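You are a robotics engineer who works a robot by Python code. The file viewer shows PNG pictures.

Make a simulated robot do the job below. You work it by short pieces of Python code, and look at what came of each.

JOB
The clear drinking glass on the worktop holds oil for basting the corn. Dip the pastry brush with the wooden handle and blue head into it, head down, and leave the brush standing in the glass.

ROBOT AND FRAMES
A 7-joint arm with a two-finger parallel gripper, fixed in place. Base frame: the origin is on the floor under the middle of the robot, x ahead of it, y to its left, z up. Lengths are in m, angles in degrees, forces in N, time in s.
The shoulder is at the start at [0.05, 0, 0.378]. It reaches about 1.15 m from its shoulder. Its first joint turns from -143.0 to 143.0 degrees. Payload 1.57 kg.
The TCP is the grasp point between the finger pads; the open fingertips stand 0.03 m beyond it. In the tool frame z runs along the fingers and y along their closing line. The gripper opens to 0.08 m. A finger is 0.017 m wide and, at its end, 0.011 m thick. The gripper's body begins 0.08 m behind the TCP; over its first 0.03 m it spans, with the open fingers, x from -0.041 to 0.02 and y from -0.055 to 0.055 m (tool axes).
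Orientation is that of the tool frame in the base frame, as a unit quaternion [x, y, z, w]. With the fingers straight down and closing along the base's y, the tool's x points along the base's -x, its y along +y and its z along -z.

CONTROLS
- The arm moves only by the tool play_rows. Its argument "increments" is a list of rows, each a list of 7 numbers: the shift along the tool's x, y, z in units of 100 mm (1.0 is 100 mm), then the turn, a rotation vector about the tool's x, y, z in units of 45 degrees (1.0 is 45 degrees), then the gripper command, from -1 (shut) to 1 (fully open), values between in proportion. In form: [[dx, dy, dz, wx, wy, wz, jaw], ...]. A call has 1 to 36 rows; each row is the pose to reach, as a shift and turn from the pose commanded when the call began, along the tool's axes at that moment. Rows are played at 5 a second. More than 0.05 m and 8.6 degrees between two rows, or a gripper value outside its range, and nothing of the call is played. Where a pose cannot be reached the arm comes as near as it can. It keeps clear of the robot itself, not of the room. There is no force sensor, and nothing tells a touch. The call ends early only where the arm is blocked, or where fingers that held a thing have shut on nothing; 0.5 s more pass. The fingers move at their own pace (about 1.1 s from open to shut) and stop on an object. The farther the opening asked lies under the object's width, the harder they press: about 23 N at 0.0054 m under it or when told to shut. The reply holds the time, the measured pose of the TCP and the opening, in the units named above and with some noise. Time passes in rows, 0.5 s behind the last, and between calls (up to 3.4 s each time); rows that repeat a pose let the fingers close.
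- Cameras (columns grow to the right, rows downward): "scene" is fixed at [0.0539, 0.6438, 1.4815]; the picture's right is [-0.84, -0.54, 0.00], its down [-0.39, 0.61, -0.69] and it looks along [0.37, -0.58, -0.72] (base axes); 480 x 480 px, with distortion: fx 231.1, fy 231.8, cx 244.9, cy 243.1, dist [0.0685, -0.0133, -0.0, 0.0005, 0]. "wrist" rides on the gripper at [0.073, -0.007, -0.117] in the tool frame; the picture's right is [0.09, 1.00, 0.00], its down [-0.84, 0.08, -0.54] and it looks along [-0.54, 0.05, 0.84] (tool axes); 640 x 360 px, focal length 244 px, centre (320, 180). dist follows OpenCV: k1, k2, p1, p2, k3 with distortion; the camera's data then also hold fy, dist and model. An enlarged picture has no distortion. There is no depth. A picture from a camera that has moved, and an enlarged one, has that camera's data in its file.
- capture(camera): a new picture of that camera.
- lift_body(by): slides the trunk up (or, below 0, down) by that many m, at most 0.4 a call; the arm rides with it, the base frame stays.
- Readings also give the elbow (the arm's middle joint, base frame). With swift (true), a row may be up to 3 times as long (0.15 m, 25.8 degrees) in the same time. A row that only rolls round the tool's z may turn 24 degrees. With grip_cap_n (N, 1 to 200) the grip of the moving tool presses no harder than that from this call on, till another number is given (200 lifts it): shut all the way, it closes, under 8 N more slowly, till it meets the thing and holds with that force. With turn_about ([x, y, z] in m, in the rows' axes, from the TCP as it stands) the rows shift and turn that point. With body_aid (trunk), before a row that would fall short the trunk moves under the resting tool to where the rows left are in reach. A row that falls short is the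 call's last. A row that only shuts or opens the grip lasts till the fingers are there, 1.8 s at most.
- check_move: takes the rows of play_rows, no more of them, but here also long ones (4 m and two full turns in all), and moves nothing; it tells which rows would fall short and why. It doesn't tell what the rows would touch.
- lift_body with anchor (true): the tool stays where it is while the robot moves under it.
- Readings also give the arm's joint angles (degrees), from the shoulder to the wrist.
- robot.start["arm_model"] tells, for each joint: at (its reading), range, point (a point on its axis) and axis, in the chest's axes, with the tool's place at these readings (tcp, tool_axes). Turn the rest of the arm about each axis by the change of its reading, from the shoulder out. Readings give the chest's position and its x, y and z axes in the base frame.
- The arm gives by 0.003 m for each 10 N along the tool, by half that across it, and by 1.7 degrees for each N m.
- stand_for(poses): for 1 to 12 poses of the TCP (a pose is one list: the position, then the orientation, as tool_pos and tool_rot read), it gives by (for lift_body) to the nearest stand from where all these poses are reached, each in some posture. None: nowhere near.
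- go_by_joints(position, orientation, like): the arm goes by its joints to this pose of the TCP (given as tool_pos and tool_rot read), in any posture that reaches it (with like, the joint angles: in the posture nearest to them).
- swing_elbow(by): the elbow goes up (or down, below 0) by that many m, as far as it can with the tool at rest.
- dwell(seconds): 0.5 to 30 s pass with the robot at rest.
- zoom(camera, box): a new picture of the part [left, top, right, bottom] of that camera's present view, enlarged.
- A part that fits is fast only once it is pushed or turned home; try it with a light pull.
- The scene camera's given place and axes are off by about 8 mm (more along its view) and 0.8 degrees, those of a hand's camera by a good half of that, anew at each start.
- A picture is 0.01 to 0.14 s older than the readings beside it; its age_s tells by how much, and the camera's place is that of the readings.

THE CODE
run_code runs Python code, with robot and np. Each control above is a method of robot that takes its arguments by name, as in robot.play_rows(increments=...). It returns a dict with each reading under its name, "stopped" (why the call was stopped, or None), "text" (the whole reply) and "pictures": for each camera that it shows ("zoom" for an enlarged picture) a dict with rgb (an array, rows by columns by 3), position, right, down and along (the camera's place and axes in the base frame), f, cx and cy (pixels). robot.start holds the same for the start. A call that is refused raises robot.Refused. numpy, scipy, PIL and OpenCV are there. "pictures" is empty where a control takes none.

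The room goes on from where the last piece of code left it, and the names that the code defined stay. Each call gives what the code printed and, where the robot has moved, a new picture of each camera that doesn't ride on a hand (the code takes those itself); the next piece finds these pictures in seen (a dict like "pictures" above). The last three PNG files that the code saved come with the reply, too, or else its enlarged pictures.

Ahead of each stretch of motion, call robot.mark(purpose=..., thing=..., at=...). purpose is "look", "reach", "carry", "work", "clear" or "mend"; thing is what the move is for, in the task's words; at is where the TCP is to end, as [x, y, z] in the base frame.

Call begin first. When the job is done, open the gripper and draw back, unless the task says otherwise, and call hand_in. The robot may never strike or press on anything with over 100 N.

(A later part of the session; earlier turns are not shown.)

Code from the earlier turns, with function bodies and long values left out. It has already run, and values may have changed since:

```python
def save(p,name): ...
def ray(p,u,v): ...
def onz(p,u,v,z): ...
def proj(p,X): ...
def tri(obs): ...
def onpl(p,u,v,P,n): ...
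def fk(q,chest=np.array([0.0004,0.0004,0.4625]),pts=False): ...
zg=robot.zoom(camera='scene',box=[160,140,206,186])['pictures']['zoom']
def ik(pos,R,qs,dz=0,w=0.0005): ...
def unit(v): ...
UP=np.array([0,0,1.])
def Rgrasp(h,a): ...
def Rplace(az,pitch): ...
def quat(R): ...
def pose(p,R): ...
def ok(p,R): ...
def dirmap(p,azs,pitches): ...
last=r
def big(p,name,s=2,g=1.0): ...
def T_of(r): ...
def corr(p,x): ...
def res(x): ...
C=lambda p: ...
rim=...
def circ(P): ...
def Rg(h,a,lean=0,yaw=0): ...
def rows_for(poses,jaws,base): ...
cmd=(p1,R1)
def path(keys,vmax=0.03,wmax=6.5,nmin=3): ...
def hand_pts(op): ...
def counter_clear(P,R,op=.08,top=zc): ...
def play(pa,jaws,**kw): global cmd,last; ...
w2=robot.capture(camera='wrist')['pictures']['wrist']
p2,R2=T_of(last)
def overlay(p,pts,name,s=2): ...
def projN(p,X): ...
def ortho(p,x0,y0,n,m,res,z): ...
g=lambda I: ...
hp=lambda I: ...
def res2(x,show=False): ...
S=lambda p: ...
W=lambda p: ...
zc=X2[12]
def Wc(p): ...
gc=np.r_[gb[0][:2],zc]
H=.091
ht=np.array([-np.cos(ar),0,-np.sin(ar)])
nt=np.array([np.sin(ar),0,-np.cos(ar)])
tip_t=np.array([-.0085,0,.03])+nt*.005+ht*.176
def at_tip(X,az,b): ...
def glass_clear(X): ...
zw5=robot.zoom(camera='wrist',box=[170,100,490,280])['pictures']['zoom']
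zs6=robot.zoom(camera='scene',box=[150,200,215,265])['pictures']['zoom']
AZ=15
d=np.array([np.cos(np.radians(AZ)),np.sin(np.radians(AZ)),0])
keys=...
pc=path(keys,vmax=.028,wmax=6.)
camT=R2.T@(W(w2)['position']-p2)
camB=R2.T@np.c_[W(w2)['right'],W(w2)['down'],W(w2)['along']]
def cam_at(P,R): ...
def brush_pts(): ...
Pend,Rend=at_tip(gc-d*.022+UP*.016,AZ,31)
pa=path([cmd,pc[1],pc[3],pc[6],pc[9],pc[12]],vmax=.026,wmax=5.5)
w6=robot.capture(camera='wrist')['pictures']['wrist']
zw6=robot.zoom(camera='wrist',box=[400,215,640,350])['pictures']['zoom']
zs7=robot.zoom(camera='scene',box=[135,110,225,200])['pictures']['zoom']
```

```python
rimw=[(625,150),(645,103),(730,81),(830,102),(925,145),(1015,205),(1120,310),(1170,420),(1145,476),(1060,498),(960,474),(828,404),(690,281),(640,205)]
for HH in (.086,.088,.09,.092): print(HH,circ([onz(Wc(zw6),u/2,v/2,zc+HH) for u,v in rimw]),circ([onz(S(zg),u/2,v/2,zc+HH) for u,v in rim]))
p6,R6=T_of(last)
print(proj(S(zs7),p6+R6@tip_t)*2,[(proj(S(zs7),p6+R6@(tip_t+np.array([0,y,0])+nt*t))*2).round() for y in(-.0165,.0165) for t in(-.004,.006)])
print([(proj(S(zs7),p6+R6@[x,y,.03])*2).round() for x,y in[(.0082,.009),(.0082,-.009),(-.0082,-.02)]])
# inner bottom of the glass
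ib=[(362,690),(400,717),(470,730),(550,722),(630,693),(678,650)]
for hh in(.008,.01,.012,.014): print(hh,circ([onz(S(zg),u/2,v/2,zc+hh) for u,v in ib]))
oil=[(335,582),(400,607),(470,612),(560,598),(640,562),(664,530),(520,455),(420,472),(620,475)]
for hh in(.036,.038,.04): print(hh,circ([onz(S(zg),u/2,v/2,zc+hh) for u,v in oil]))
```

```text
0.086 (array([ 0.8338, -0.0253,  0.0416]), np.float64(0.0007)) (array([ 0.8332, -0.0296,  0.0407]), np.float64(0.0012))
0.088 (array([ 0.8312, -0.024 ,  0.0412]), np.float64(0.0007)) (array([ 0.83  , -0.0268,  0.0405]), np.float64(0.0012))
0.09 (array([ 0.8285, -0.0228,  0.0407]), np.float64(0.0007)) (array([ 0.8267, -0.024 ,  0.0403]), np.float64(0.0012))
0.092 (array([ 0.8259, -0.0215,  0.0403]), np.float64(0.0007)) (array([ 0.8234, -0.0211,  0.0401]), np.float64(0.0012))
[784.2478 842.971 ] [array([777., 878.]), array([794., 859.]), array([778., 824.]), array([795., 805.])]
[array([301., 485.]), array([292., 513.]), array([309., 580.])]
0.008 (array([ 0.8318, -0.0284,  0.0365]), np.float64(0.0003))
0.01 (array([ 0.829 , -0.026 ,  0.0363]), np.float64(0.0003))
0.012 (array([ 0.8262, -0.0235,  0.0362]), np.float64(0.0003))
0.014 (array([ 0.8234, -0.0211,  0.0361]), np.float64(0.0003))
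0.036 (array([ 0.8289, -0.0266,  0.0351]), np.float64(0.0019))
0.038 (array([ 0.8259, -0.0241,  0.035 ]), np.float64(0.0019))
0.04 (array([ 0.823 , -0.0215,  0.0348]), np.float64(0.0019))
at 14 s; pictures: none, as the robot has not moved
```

```python
gc=np.array([.8272,-.0228,zc]);H=.0905
def tip_path(keys,**kw):
    return [(X-R@tip_t,R) for X,R in path([(P+R@tip_t,R) for P,R in keys],**kw)]
k1=(np.array([.69,.047,1.012]),Rplace(26,-11));k2=(np.array([.785,-.004,1.036]),Rplace(18,-29))
keys=[cmd]+[(X-R@tip_t,R) for X,R in(k1,k2)]+[at_tip(gc-d*.006+UP*(H+.014),AZ,3),at_tip(gc-d*.005+UP*.065,AZ,12),at_tip(gc-d*.014+UP*.026,AZ,26)]
pd_=tip_path(keys,vmax=.022,wmax=4.)
for i,(P,R) in enumerate(pd_):
    Bp=P+brush_pts()@R.T;rr=np.linalg.norm(Bp[:,:2]-gc[:2],axis=1);zz=Bp[:,2]-zc
    wall=np.hypot(np.abs(rr-(.0345+.0045*np.clip(zz/H,0,1)))-.0015,np.maximum(zz-H,0)).min()
    print(i,P,P+R@tip_t,round(wall,3),round(glass_clear(P+hand_pts(.02)@R.T),3),round(counter_clear(P,R,.02),3))
print(robot.check_move(increments=rows_for(pd_+[at_tip(gc-d*.02+UP*.0165,AZ,33)],-1,cmd))['text'])
```

```text
0 [0.667  0.1535 1.1115] [0.5881 0.0924 0.9789] 0.192 0.185 0.169
1 [0.6767 0.1434 1.1188] [0.6007 0.0871 0.9824] 0.179 0.177 0.173
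2 [0.6906 0.1282 1.1294] [0.6194 0.0791 0.9878] 0.159 0.167 0.178
3 [0.7039 0.1129 1.1398] [0.6381 0.071  0.9934] 0.141 0.157 0.184
4 [0.7167 0.0975 1.1502] [0.6568 0.0626 0.9995] 0.124 0.149 0.186
5 [0.729  0.082  1.1609] [0.6756 0.0539 1.0063] 0.107 0.144 0.186
6 [0.7405 0.0669 1.1717] [0.6943 0.0449 1.0138] 0.09 0.14 0.188
7 [0.7511 0.0524 1.1823] [0.7125 0.0357 1.0217] 0.073 0.139 0.188
8 [0.7612 0.038  1.1917] [0.7309 0.026  1.029 ] 0.056 0.138 0.186
9 [0.7708 0.0235 1.1989] [0.7496 0.0158 1.0345] 0.042 0.138 0.182
10 [0.7797 0.0091 1.2024] [0.7685 0.0053 1.0369] 0.033 0.135 0.175
11 [ 0.7877 -0.0046  1.2017] [ 0.7866 -0.0049  1.0358] 0.031 0.123 0.163
12 [ 0.7956 -0.0177  1.1964] [ 0.8047 -0.0152  1.0308] 0.026 0.106 0.146
13 [ 0.806  -0.028   1.1844] [ 0.8208 -0.024   1.0191] 0.022 0.088 0.128
14 [ 0.8193 -0.0278  1.1657] [ 0.8256 -0.0261  0.9999] 0.015 0.075 0.118
15 [ 0.8286 -0.0235  1.1512] [ 0.8237 -0.0248  0.9853] 0.016 0.068 0.114
16 [ 0.837  -0.0193  1.1374] [ 0.821  -0.0236  0.9723] 0.014 0.06 0.11
17 [ 0.8453 -0.0162  1.1235] [ 0.8182 -0.0235  0.96  ] 0.011 0.051 0.107
18 [ 0.8538 -0.0144  1.1102] [ 0.8158 -0.0246  0.949 ] 0.01 0.042 0.104
19 [ 0.8596 -0.0137  1.1019] [ 0.8143 -0.0258  0.9427] 0.009 0.037 0.103
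20 [ 0.8625 -0.0133  1.0978] [ 0.8137 -0.0264  0.9398] 0.009 0.035 0.102
every row is in reach
at 14 s; pictures: scene
```

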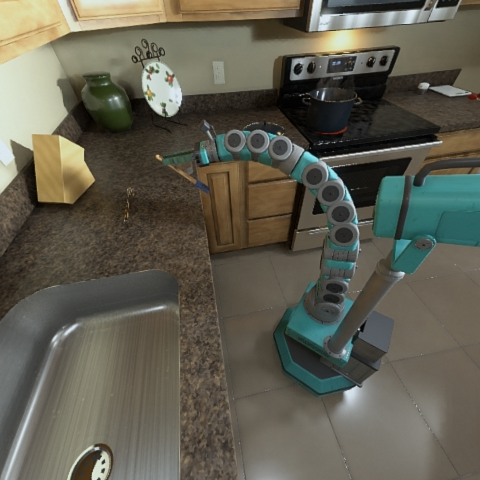

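```python
pa=tip_path(keys[:3]+[at_tip(gc-d*.006+UP*(H+.016),AZ,3)],vmax=.026,wmax=5.)
r=play(pa,-1.)
zs8=robot.zoom(camera='scene',box=[125,75,235,185])['pictures']['zoom']
p8,R8=T_of(last)
rimpts=[gc+[.0405*np.cos(t),.0405*np.sin(t),H] for t in np.linspace(0,6.28,12)]
tipc=lambda P,R:[P+R@(tip_t+np.array([0,y,0])+nt*t) for y in(-.0165,.0165) for t in(-.004,.006)]
overlay(S(zs8),rimpts+tipc(p8,R8),'zs.png')
w8=robot.capture(camera='wrist')['pictures']['wrist'];big(w8,'w.png')
```

```text
time_s: 17.1
tool_pos: [0.8059, -0.0299, 1.1868]
tool_rot: [0.457, 0.06, 0.88, -0.114]
opening: 0.0166
joint angles: [-53.5, 13.2, 31.3, -2.4, 63.1, 11.9, 88.5]
elbow: [0.4042, -0.0099, 0.9243]
joints allow a turn about the tool's z of: [130.0, -330.0]
trunk travel left (down, up): [-0.209, 0.001]
chest position: [0.0005, 0.0004, 0.574]
chest axes: [[1.0, 0.0002, -0.0023], [-0.0002, 1.0, -0.001], [0.0023, 0.001, 1.0]] 
stopped None err [-0.0008 -0.0016  0.0013] [-0.0515 -0.1195 -0.1955]
at 17 s; pictures: scene, zs.png, w.png
```

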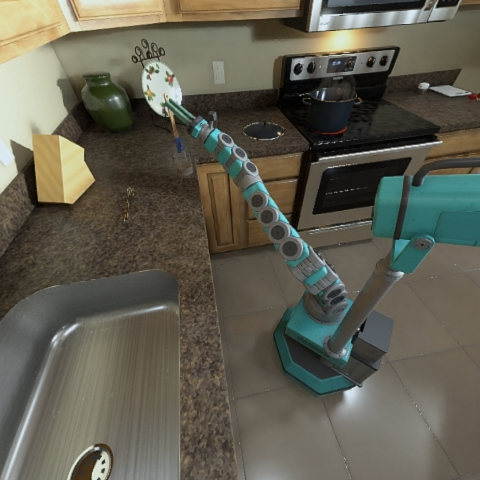

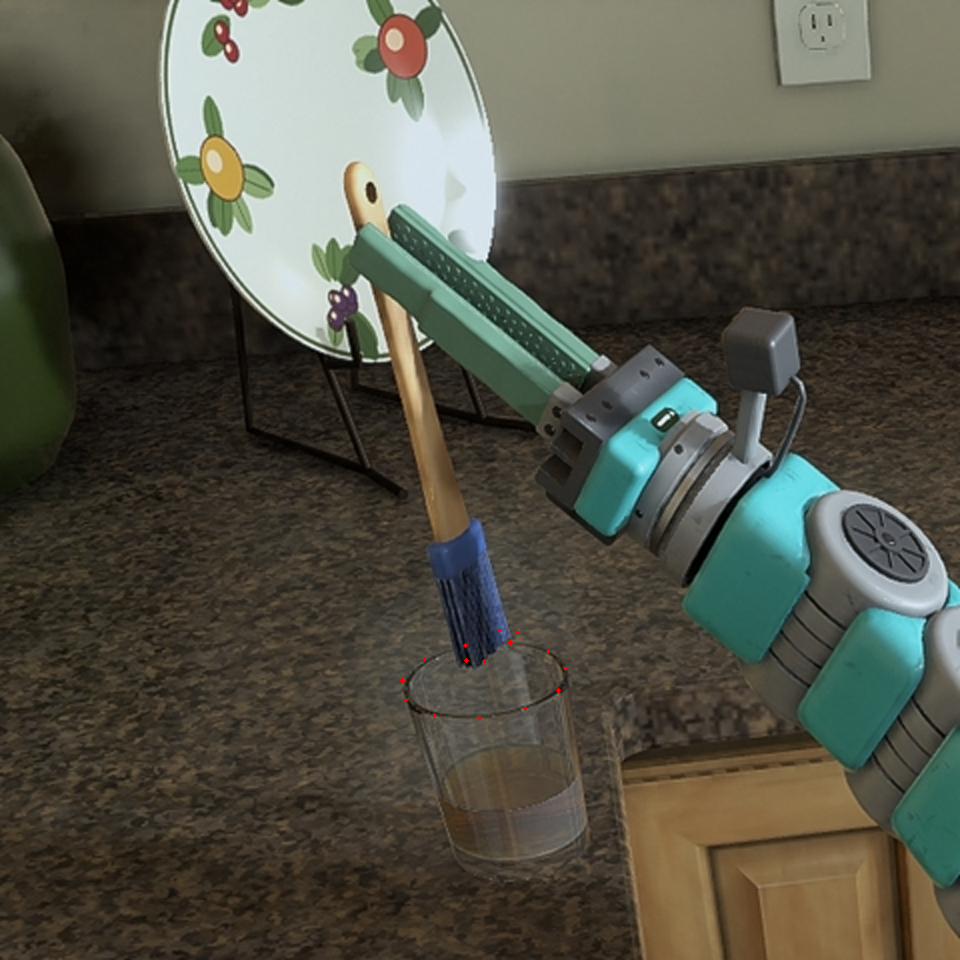

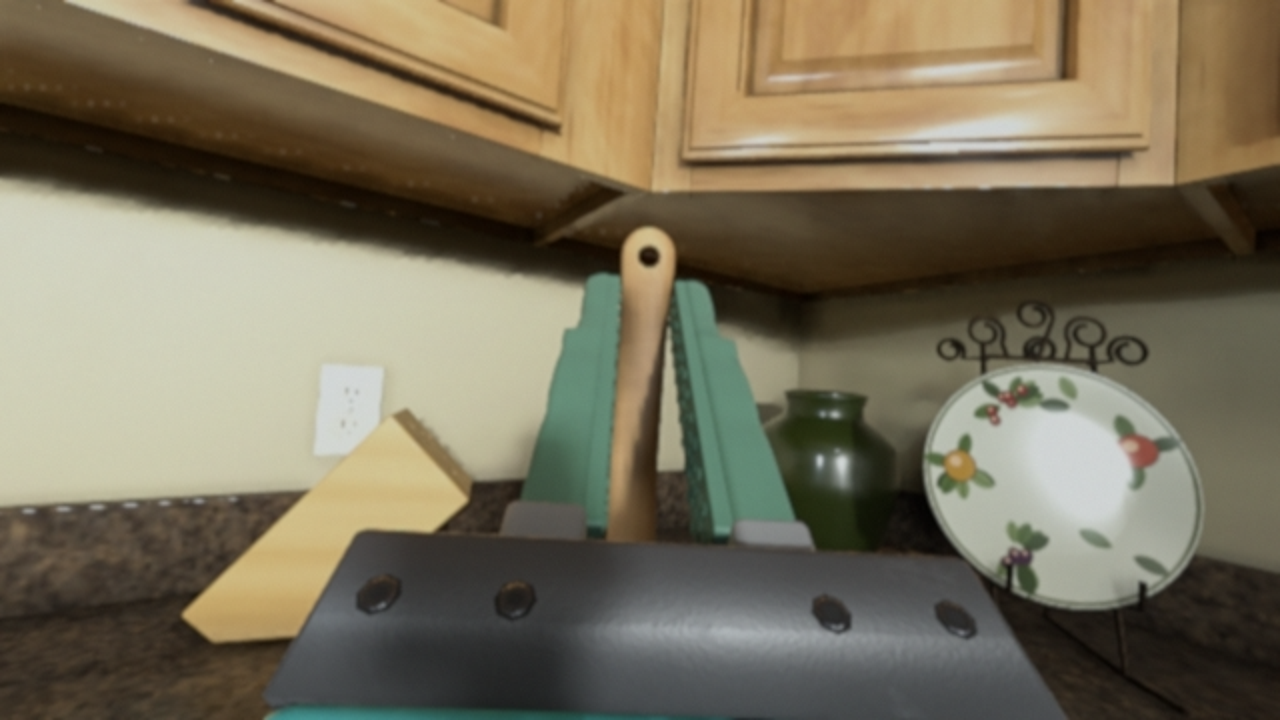

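```python
tip_t=tip_t+ht*.001-nt*.002
off=np.array([.0007,.0012,-.001])
keys=[cmd,at_tip(gc+off-d*.005+UP*.065,AZ,13),at_tip(gc+off-d*.012+UP*.033,AZ,24),at_tip(gc+off-d*.019+UP*.0175,AZ,31.5)]
pa=tip_path(keys,vmax=.011,wmax=3.5)
for i,(P,R) in enumerate(pa):
    Bp=P-off+brush_pts()@R.T;rr=np.linalg.norm(Bp[:,:2]-gc[:2],axis=1);zz=Bp[:,2]-zc
    print(i,round(np.hypot(np.abs(rr-(.0345+.0045*np.clip(zz/H,0,1)))-.0015,np.maximum(zz-H,0)).min(),4),round(zz.min(),4),round(glass_clear(P+hand_pts(.02)@R.T),3))
r=play(pa,-1.)
zs9=robot.zoom(camera='scene',box=[135,110,215,190])['pictures']['zoom']
p9,R9=T_of(last)
overlay(S(zs9),rimpts+tipc(p9,R9),'zs.png')
zg9=robot.zoom(camera='scene',box=[160,140,206,186])['pictures']['zoom'];big(zg9,'zg.png')
w9=robot.capture(camera='wrist')['pictures']['wrist'];big(w9,'w.png')
```

```text
0 0.0207 0.1027 0.086
1 0.0177 0.0959 0.083
2 0.0168 0.0857 0.079
3 0.0165 0.0755 0.073
4 0.0159 0.0652 0.066
5 0.0148 0.055 0.059
6 0.0133 0.0451 0.052
7 0.0116 0.0362 0.045
8 0.0095 0.0283 0.039
9 0.0071 0.0213 0.034
10 0.0055 0.017 0.031
11 0.0041 0.0149 0.029
time_s: 19.9
tool_pos: [0.8726, -0.012, 1.0844]
tool_rot: [0.661, 0.084, 0.74, -0.098]
opening: 0.0166
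joint angles: [-15.3, 11.8, 13.7, 8.1, 44.7, 8.5, 117.4]
elbow: [0.3961, -0.0551, 0.9906]
joints allow a turn about the tool's z of: [60.0, -350.0]
trunk travel left (down, up): [-0.209, 0.001]
chest position: [0.0006, 0.0001, 0.574]
chest axes: [[1.0, 0.0, -0.0025], [0.0, 1.0, -0.0007], [0.0025, 0.0007, 1.0]] 
stopped None err [ 0.001  -0.0021 -0.0003] [ 0.288   0.0831 -0.1796]
at 20 s; pictures: scene, zs.png, zg.png, w.png
```

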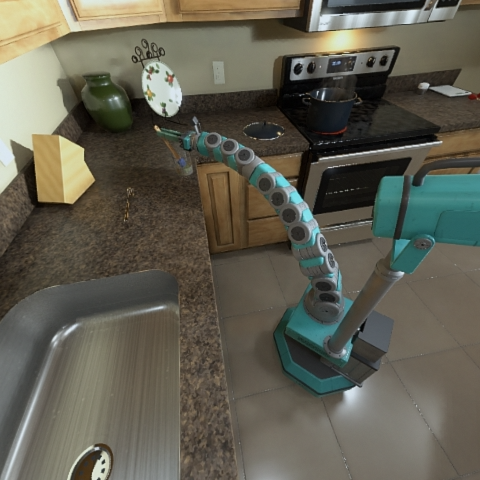

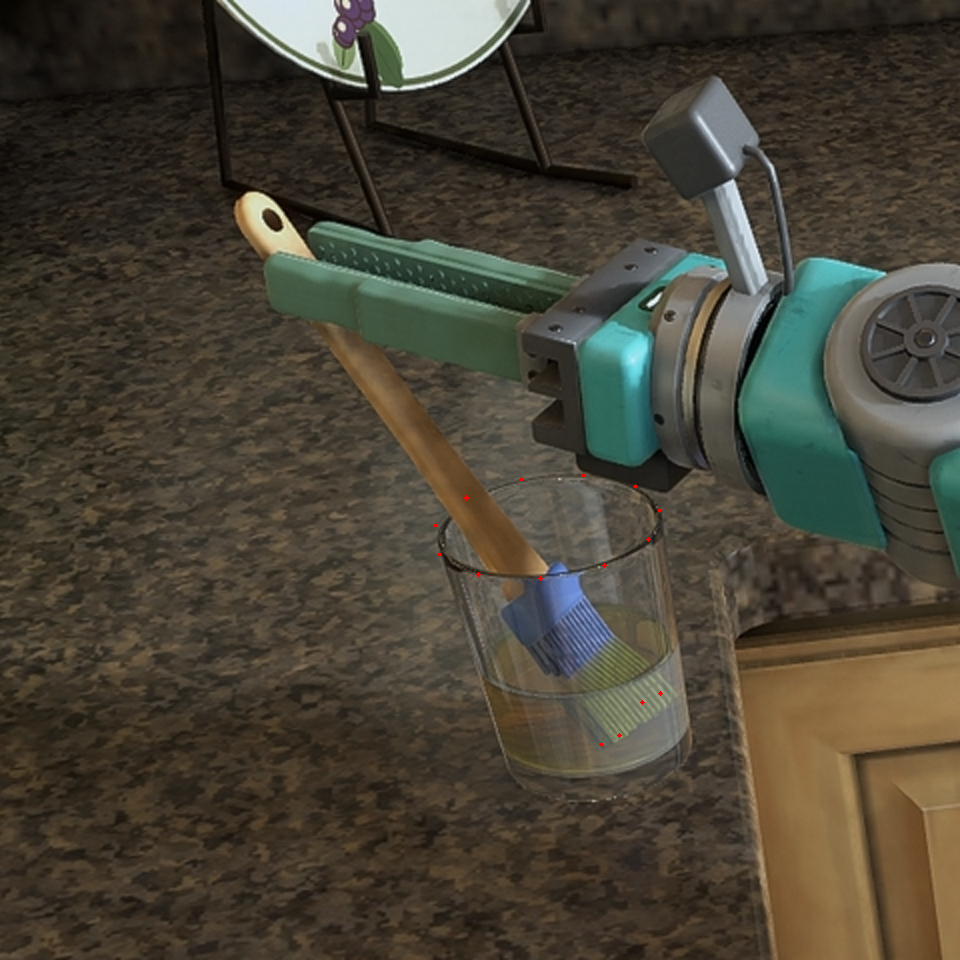

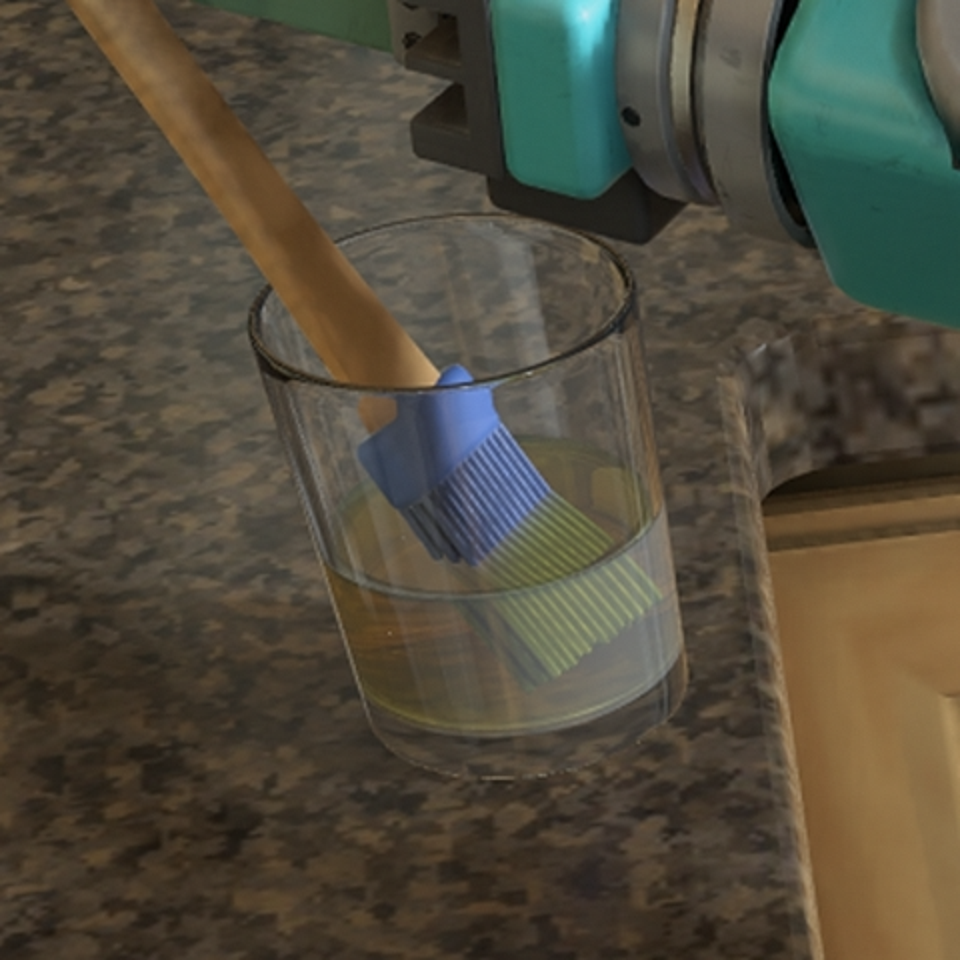

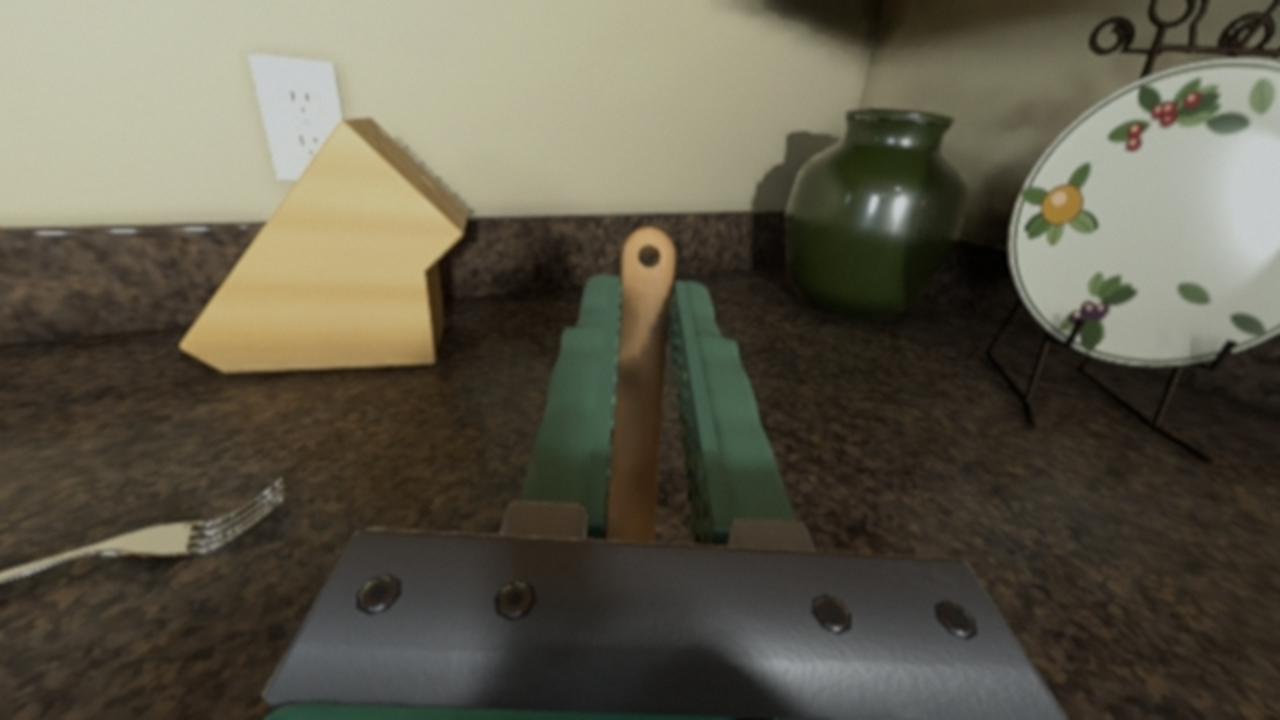

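```python
Pback=cmd[0]-d*.16+UP*.03
robot.mark(purpose='clear',thing='pastry brush',at=[float(x) for x in Pback])
r=play([cmd],[1.])
zs10=robot.zoom(camera='scene',box=[135,110,215,190])['pictures']['zoom'];big(zs10,'zs.png')
w10=robot.capture(camera='wrist')['pictures']['wrist'];big(w10,'w.png')
```

```text
time_s: 21.2
tool_pos: [0.8702, -0.0124, 1.0855]
tool_rot: [0.662, 0.085, 0.739, -0.098]
opening: 0.0794
joint angles: [-15.0, 11.8, 13.5, 8.2, 44.6, 8.5, 117.7]
elbow: [0.3944, -0.0559, 0.9937]
joints allow a turn about the tool's z of: [60.0, -350.0]
trunk travel left (down, up): [-0.209, 0.001]
chest position: [0.0005, 0.0001, 0.574]
chest axes: [[1.0, 0.0, -0.0023], [0.0, 1.0, -0.0007], [0.0023, 0.0007, 1.0]] 
stopped None err [-0.0014 -0.0025  0.0008] [ 0.1821  0.2323 -0.1028]
at 21 s; pictures: scene, zs.png, w.png
```

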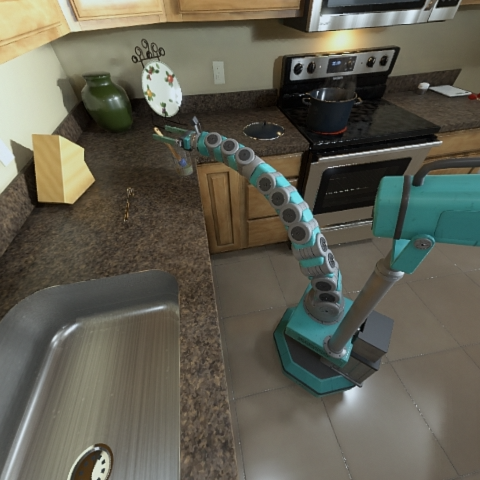

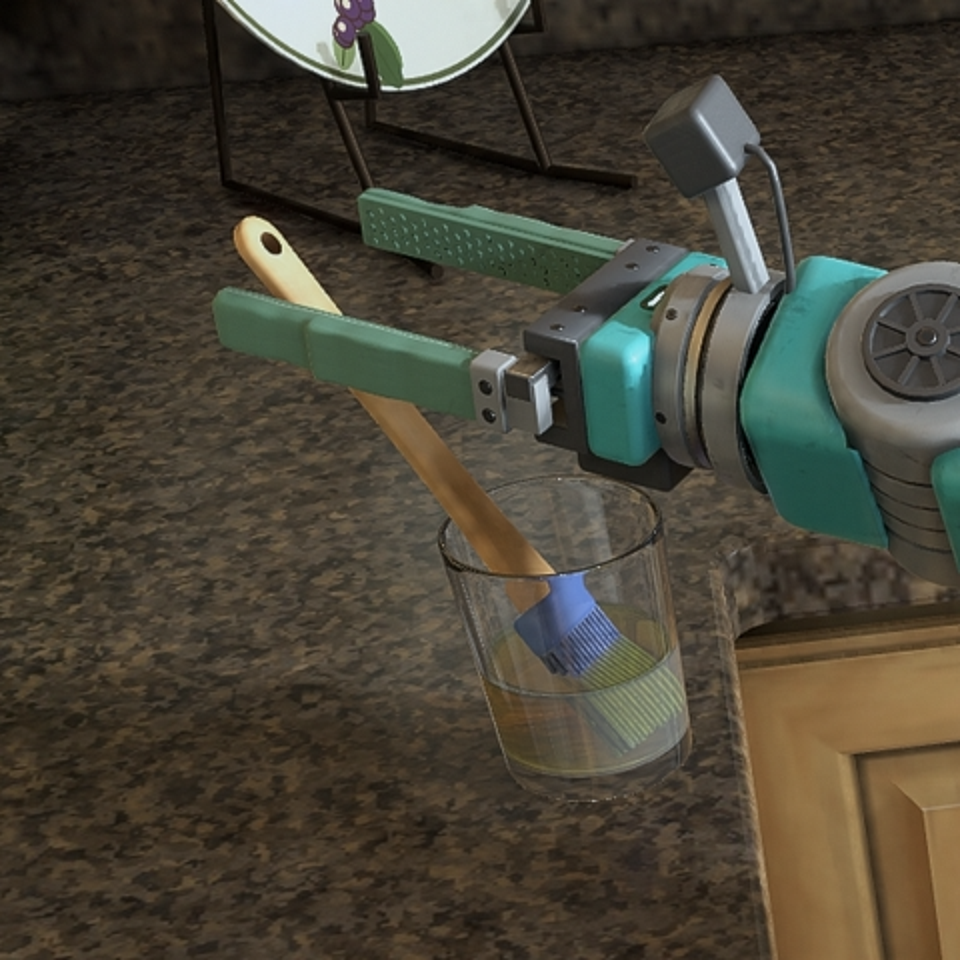

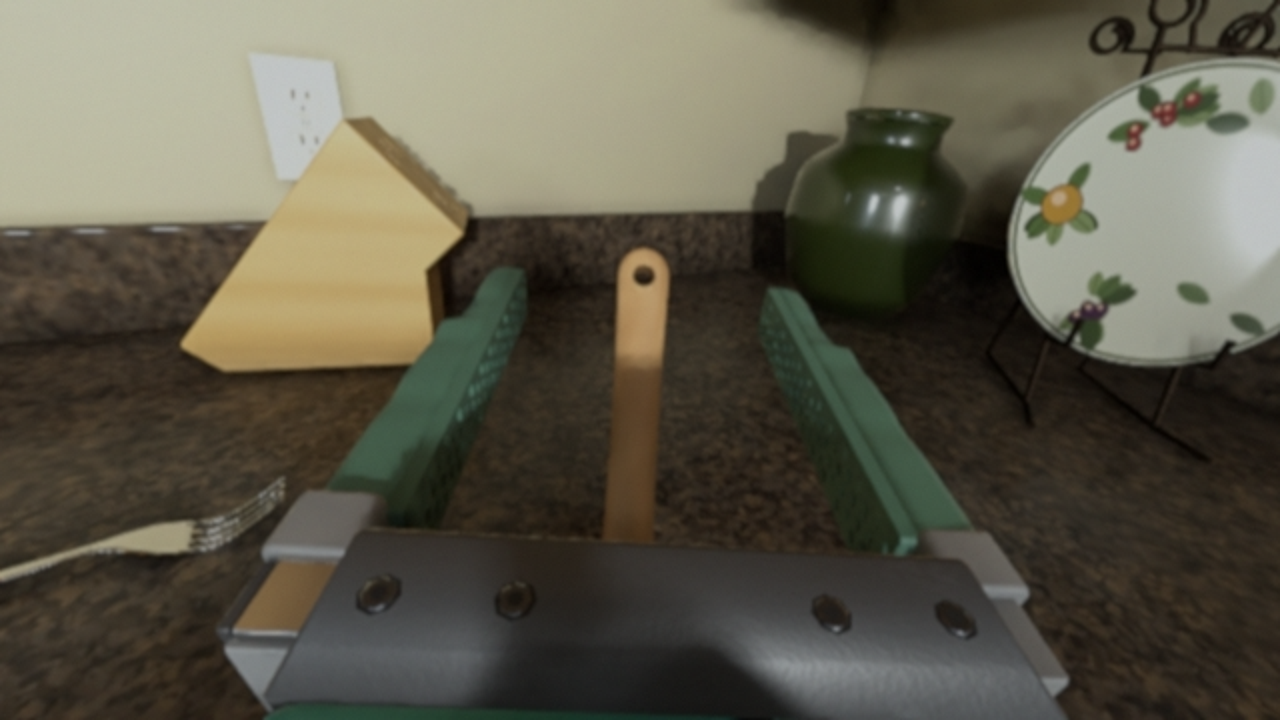

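```python
r=play(path([cmd,(Pback,cmd[1])],vmax=.03),1.)
zs11=robot.zoom(camera='scene',box=[135,110,215,190])['pictures']['zoom'];big(zs11,'zs.png')
w11=robot.capture(camera='wrist')['pictures']['wrist'];big(w11,'w.png')
```

```text
time_s: 23.2
tool_pos: [0.7161, -0.0538, 1.114]
tool_rot: [0.661, 0.084, 0.739, -0.097]
opening: 0.0794
joint angles: [-10.9, 1.7, 17.4, 17.8, 40.3, 5.0, 106.8]
elbow: [0.2341, -0.1286, 1.0479]
joints allow a turn about the tool's z of: [80.0, -360.0]
trunk travel left (down, up): [-0.209, 0.001]
chest position: [0.0004, -0.0016, 0.5742]
chest axes: [[1.0, 0.0, -0.001], [0.0, 1.0, -0.0003], [0.001, 0.0003, 1.0]] 
stopped None err [-0.001  -0.0025 -0.0007] [ 0.2026  0.1489 -0.2534]
at 23 s; pictures: scene, zs.png, w.png
```

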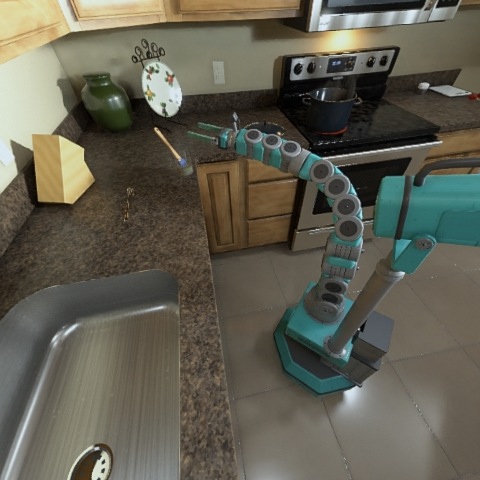

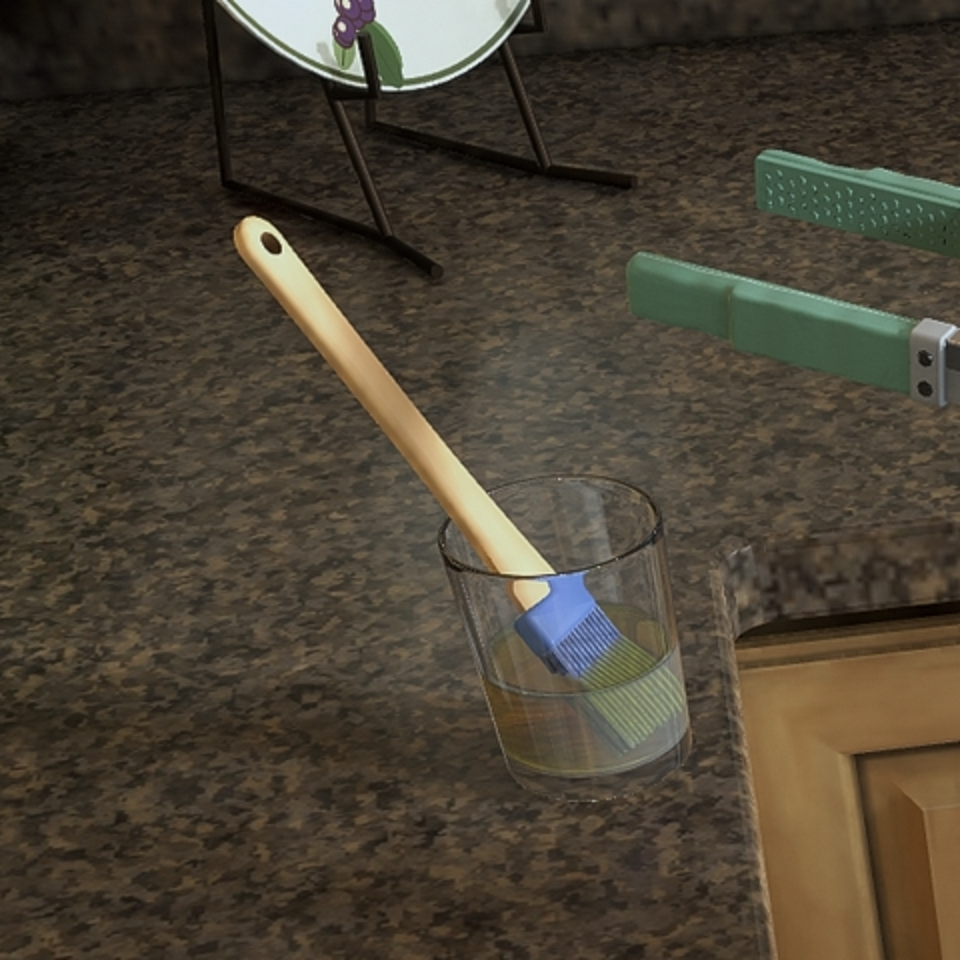

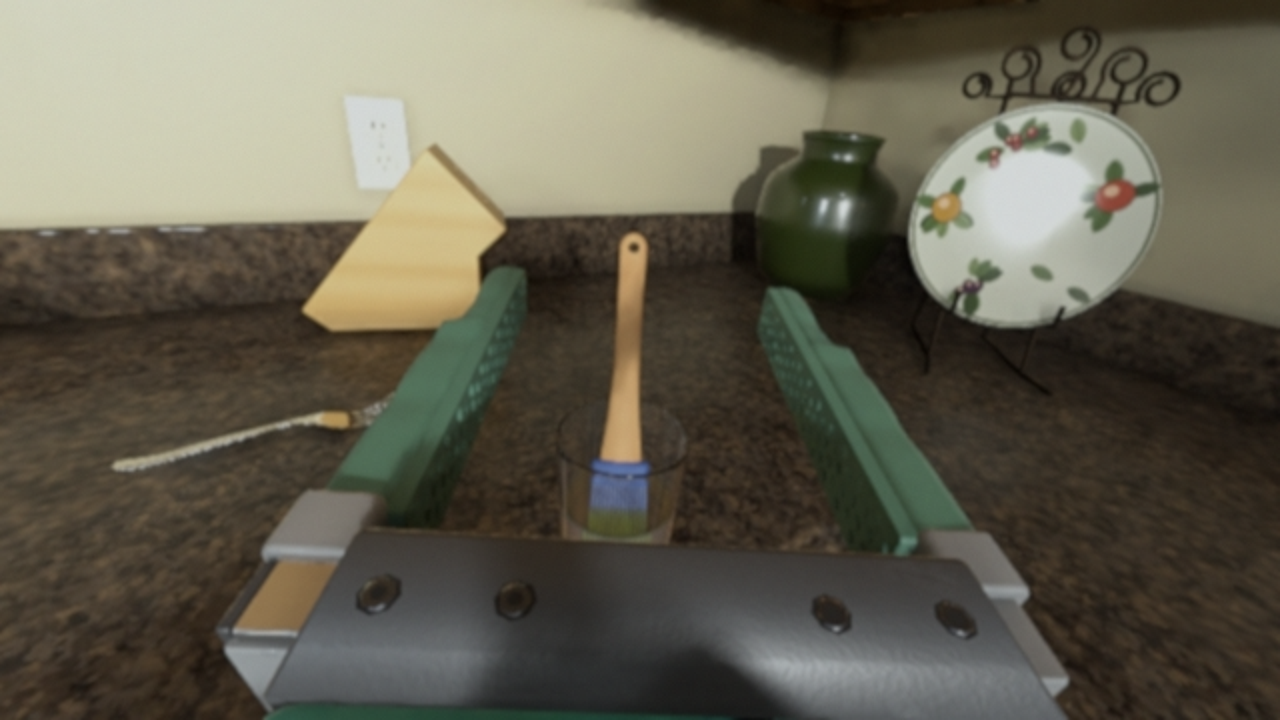

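Request:
hand_in()

```text
Handed in.
```

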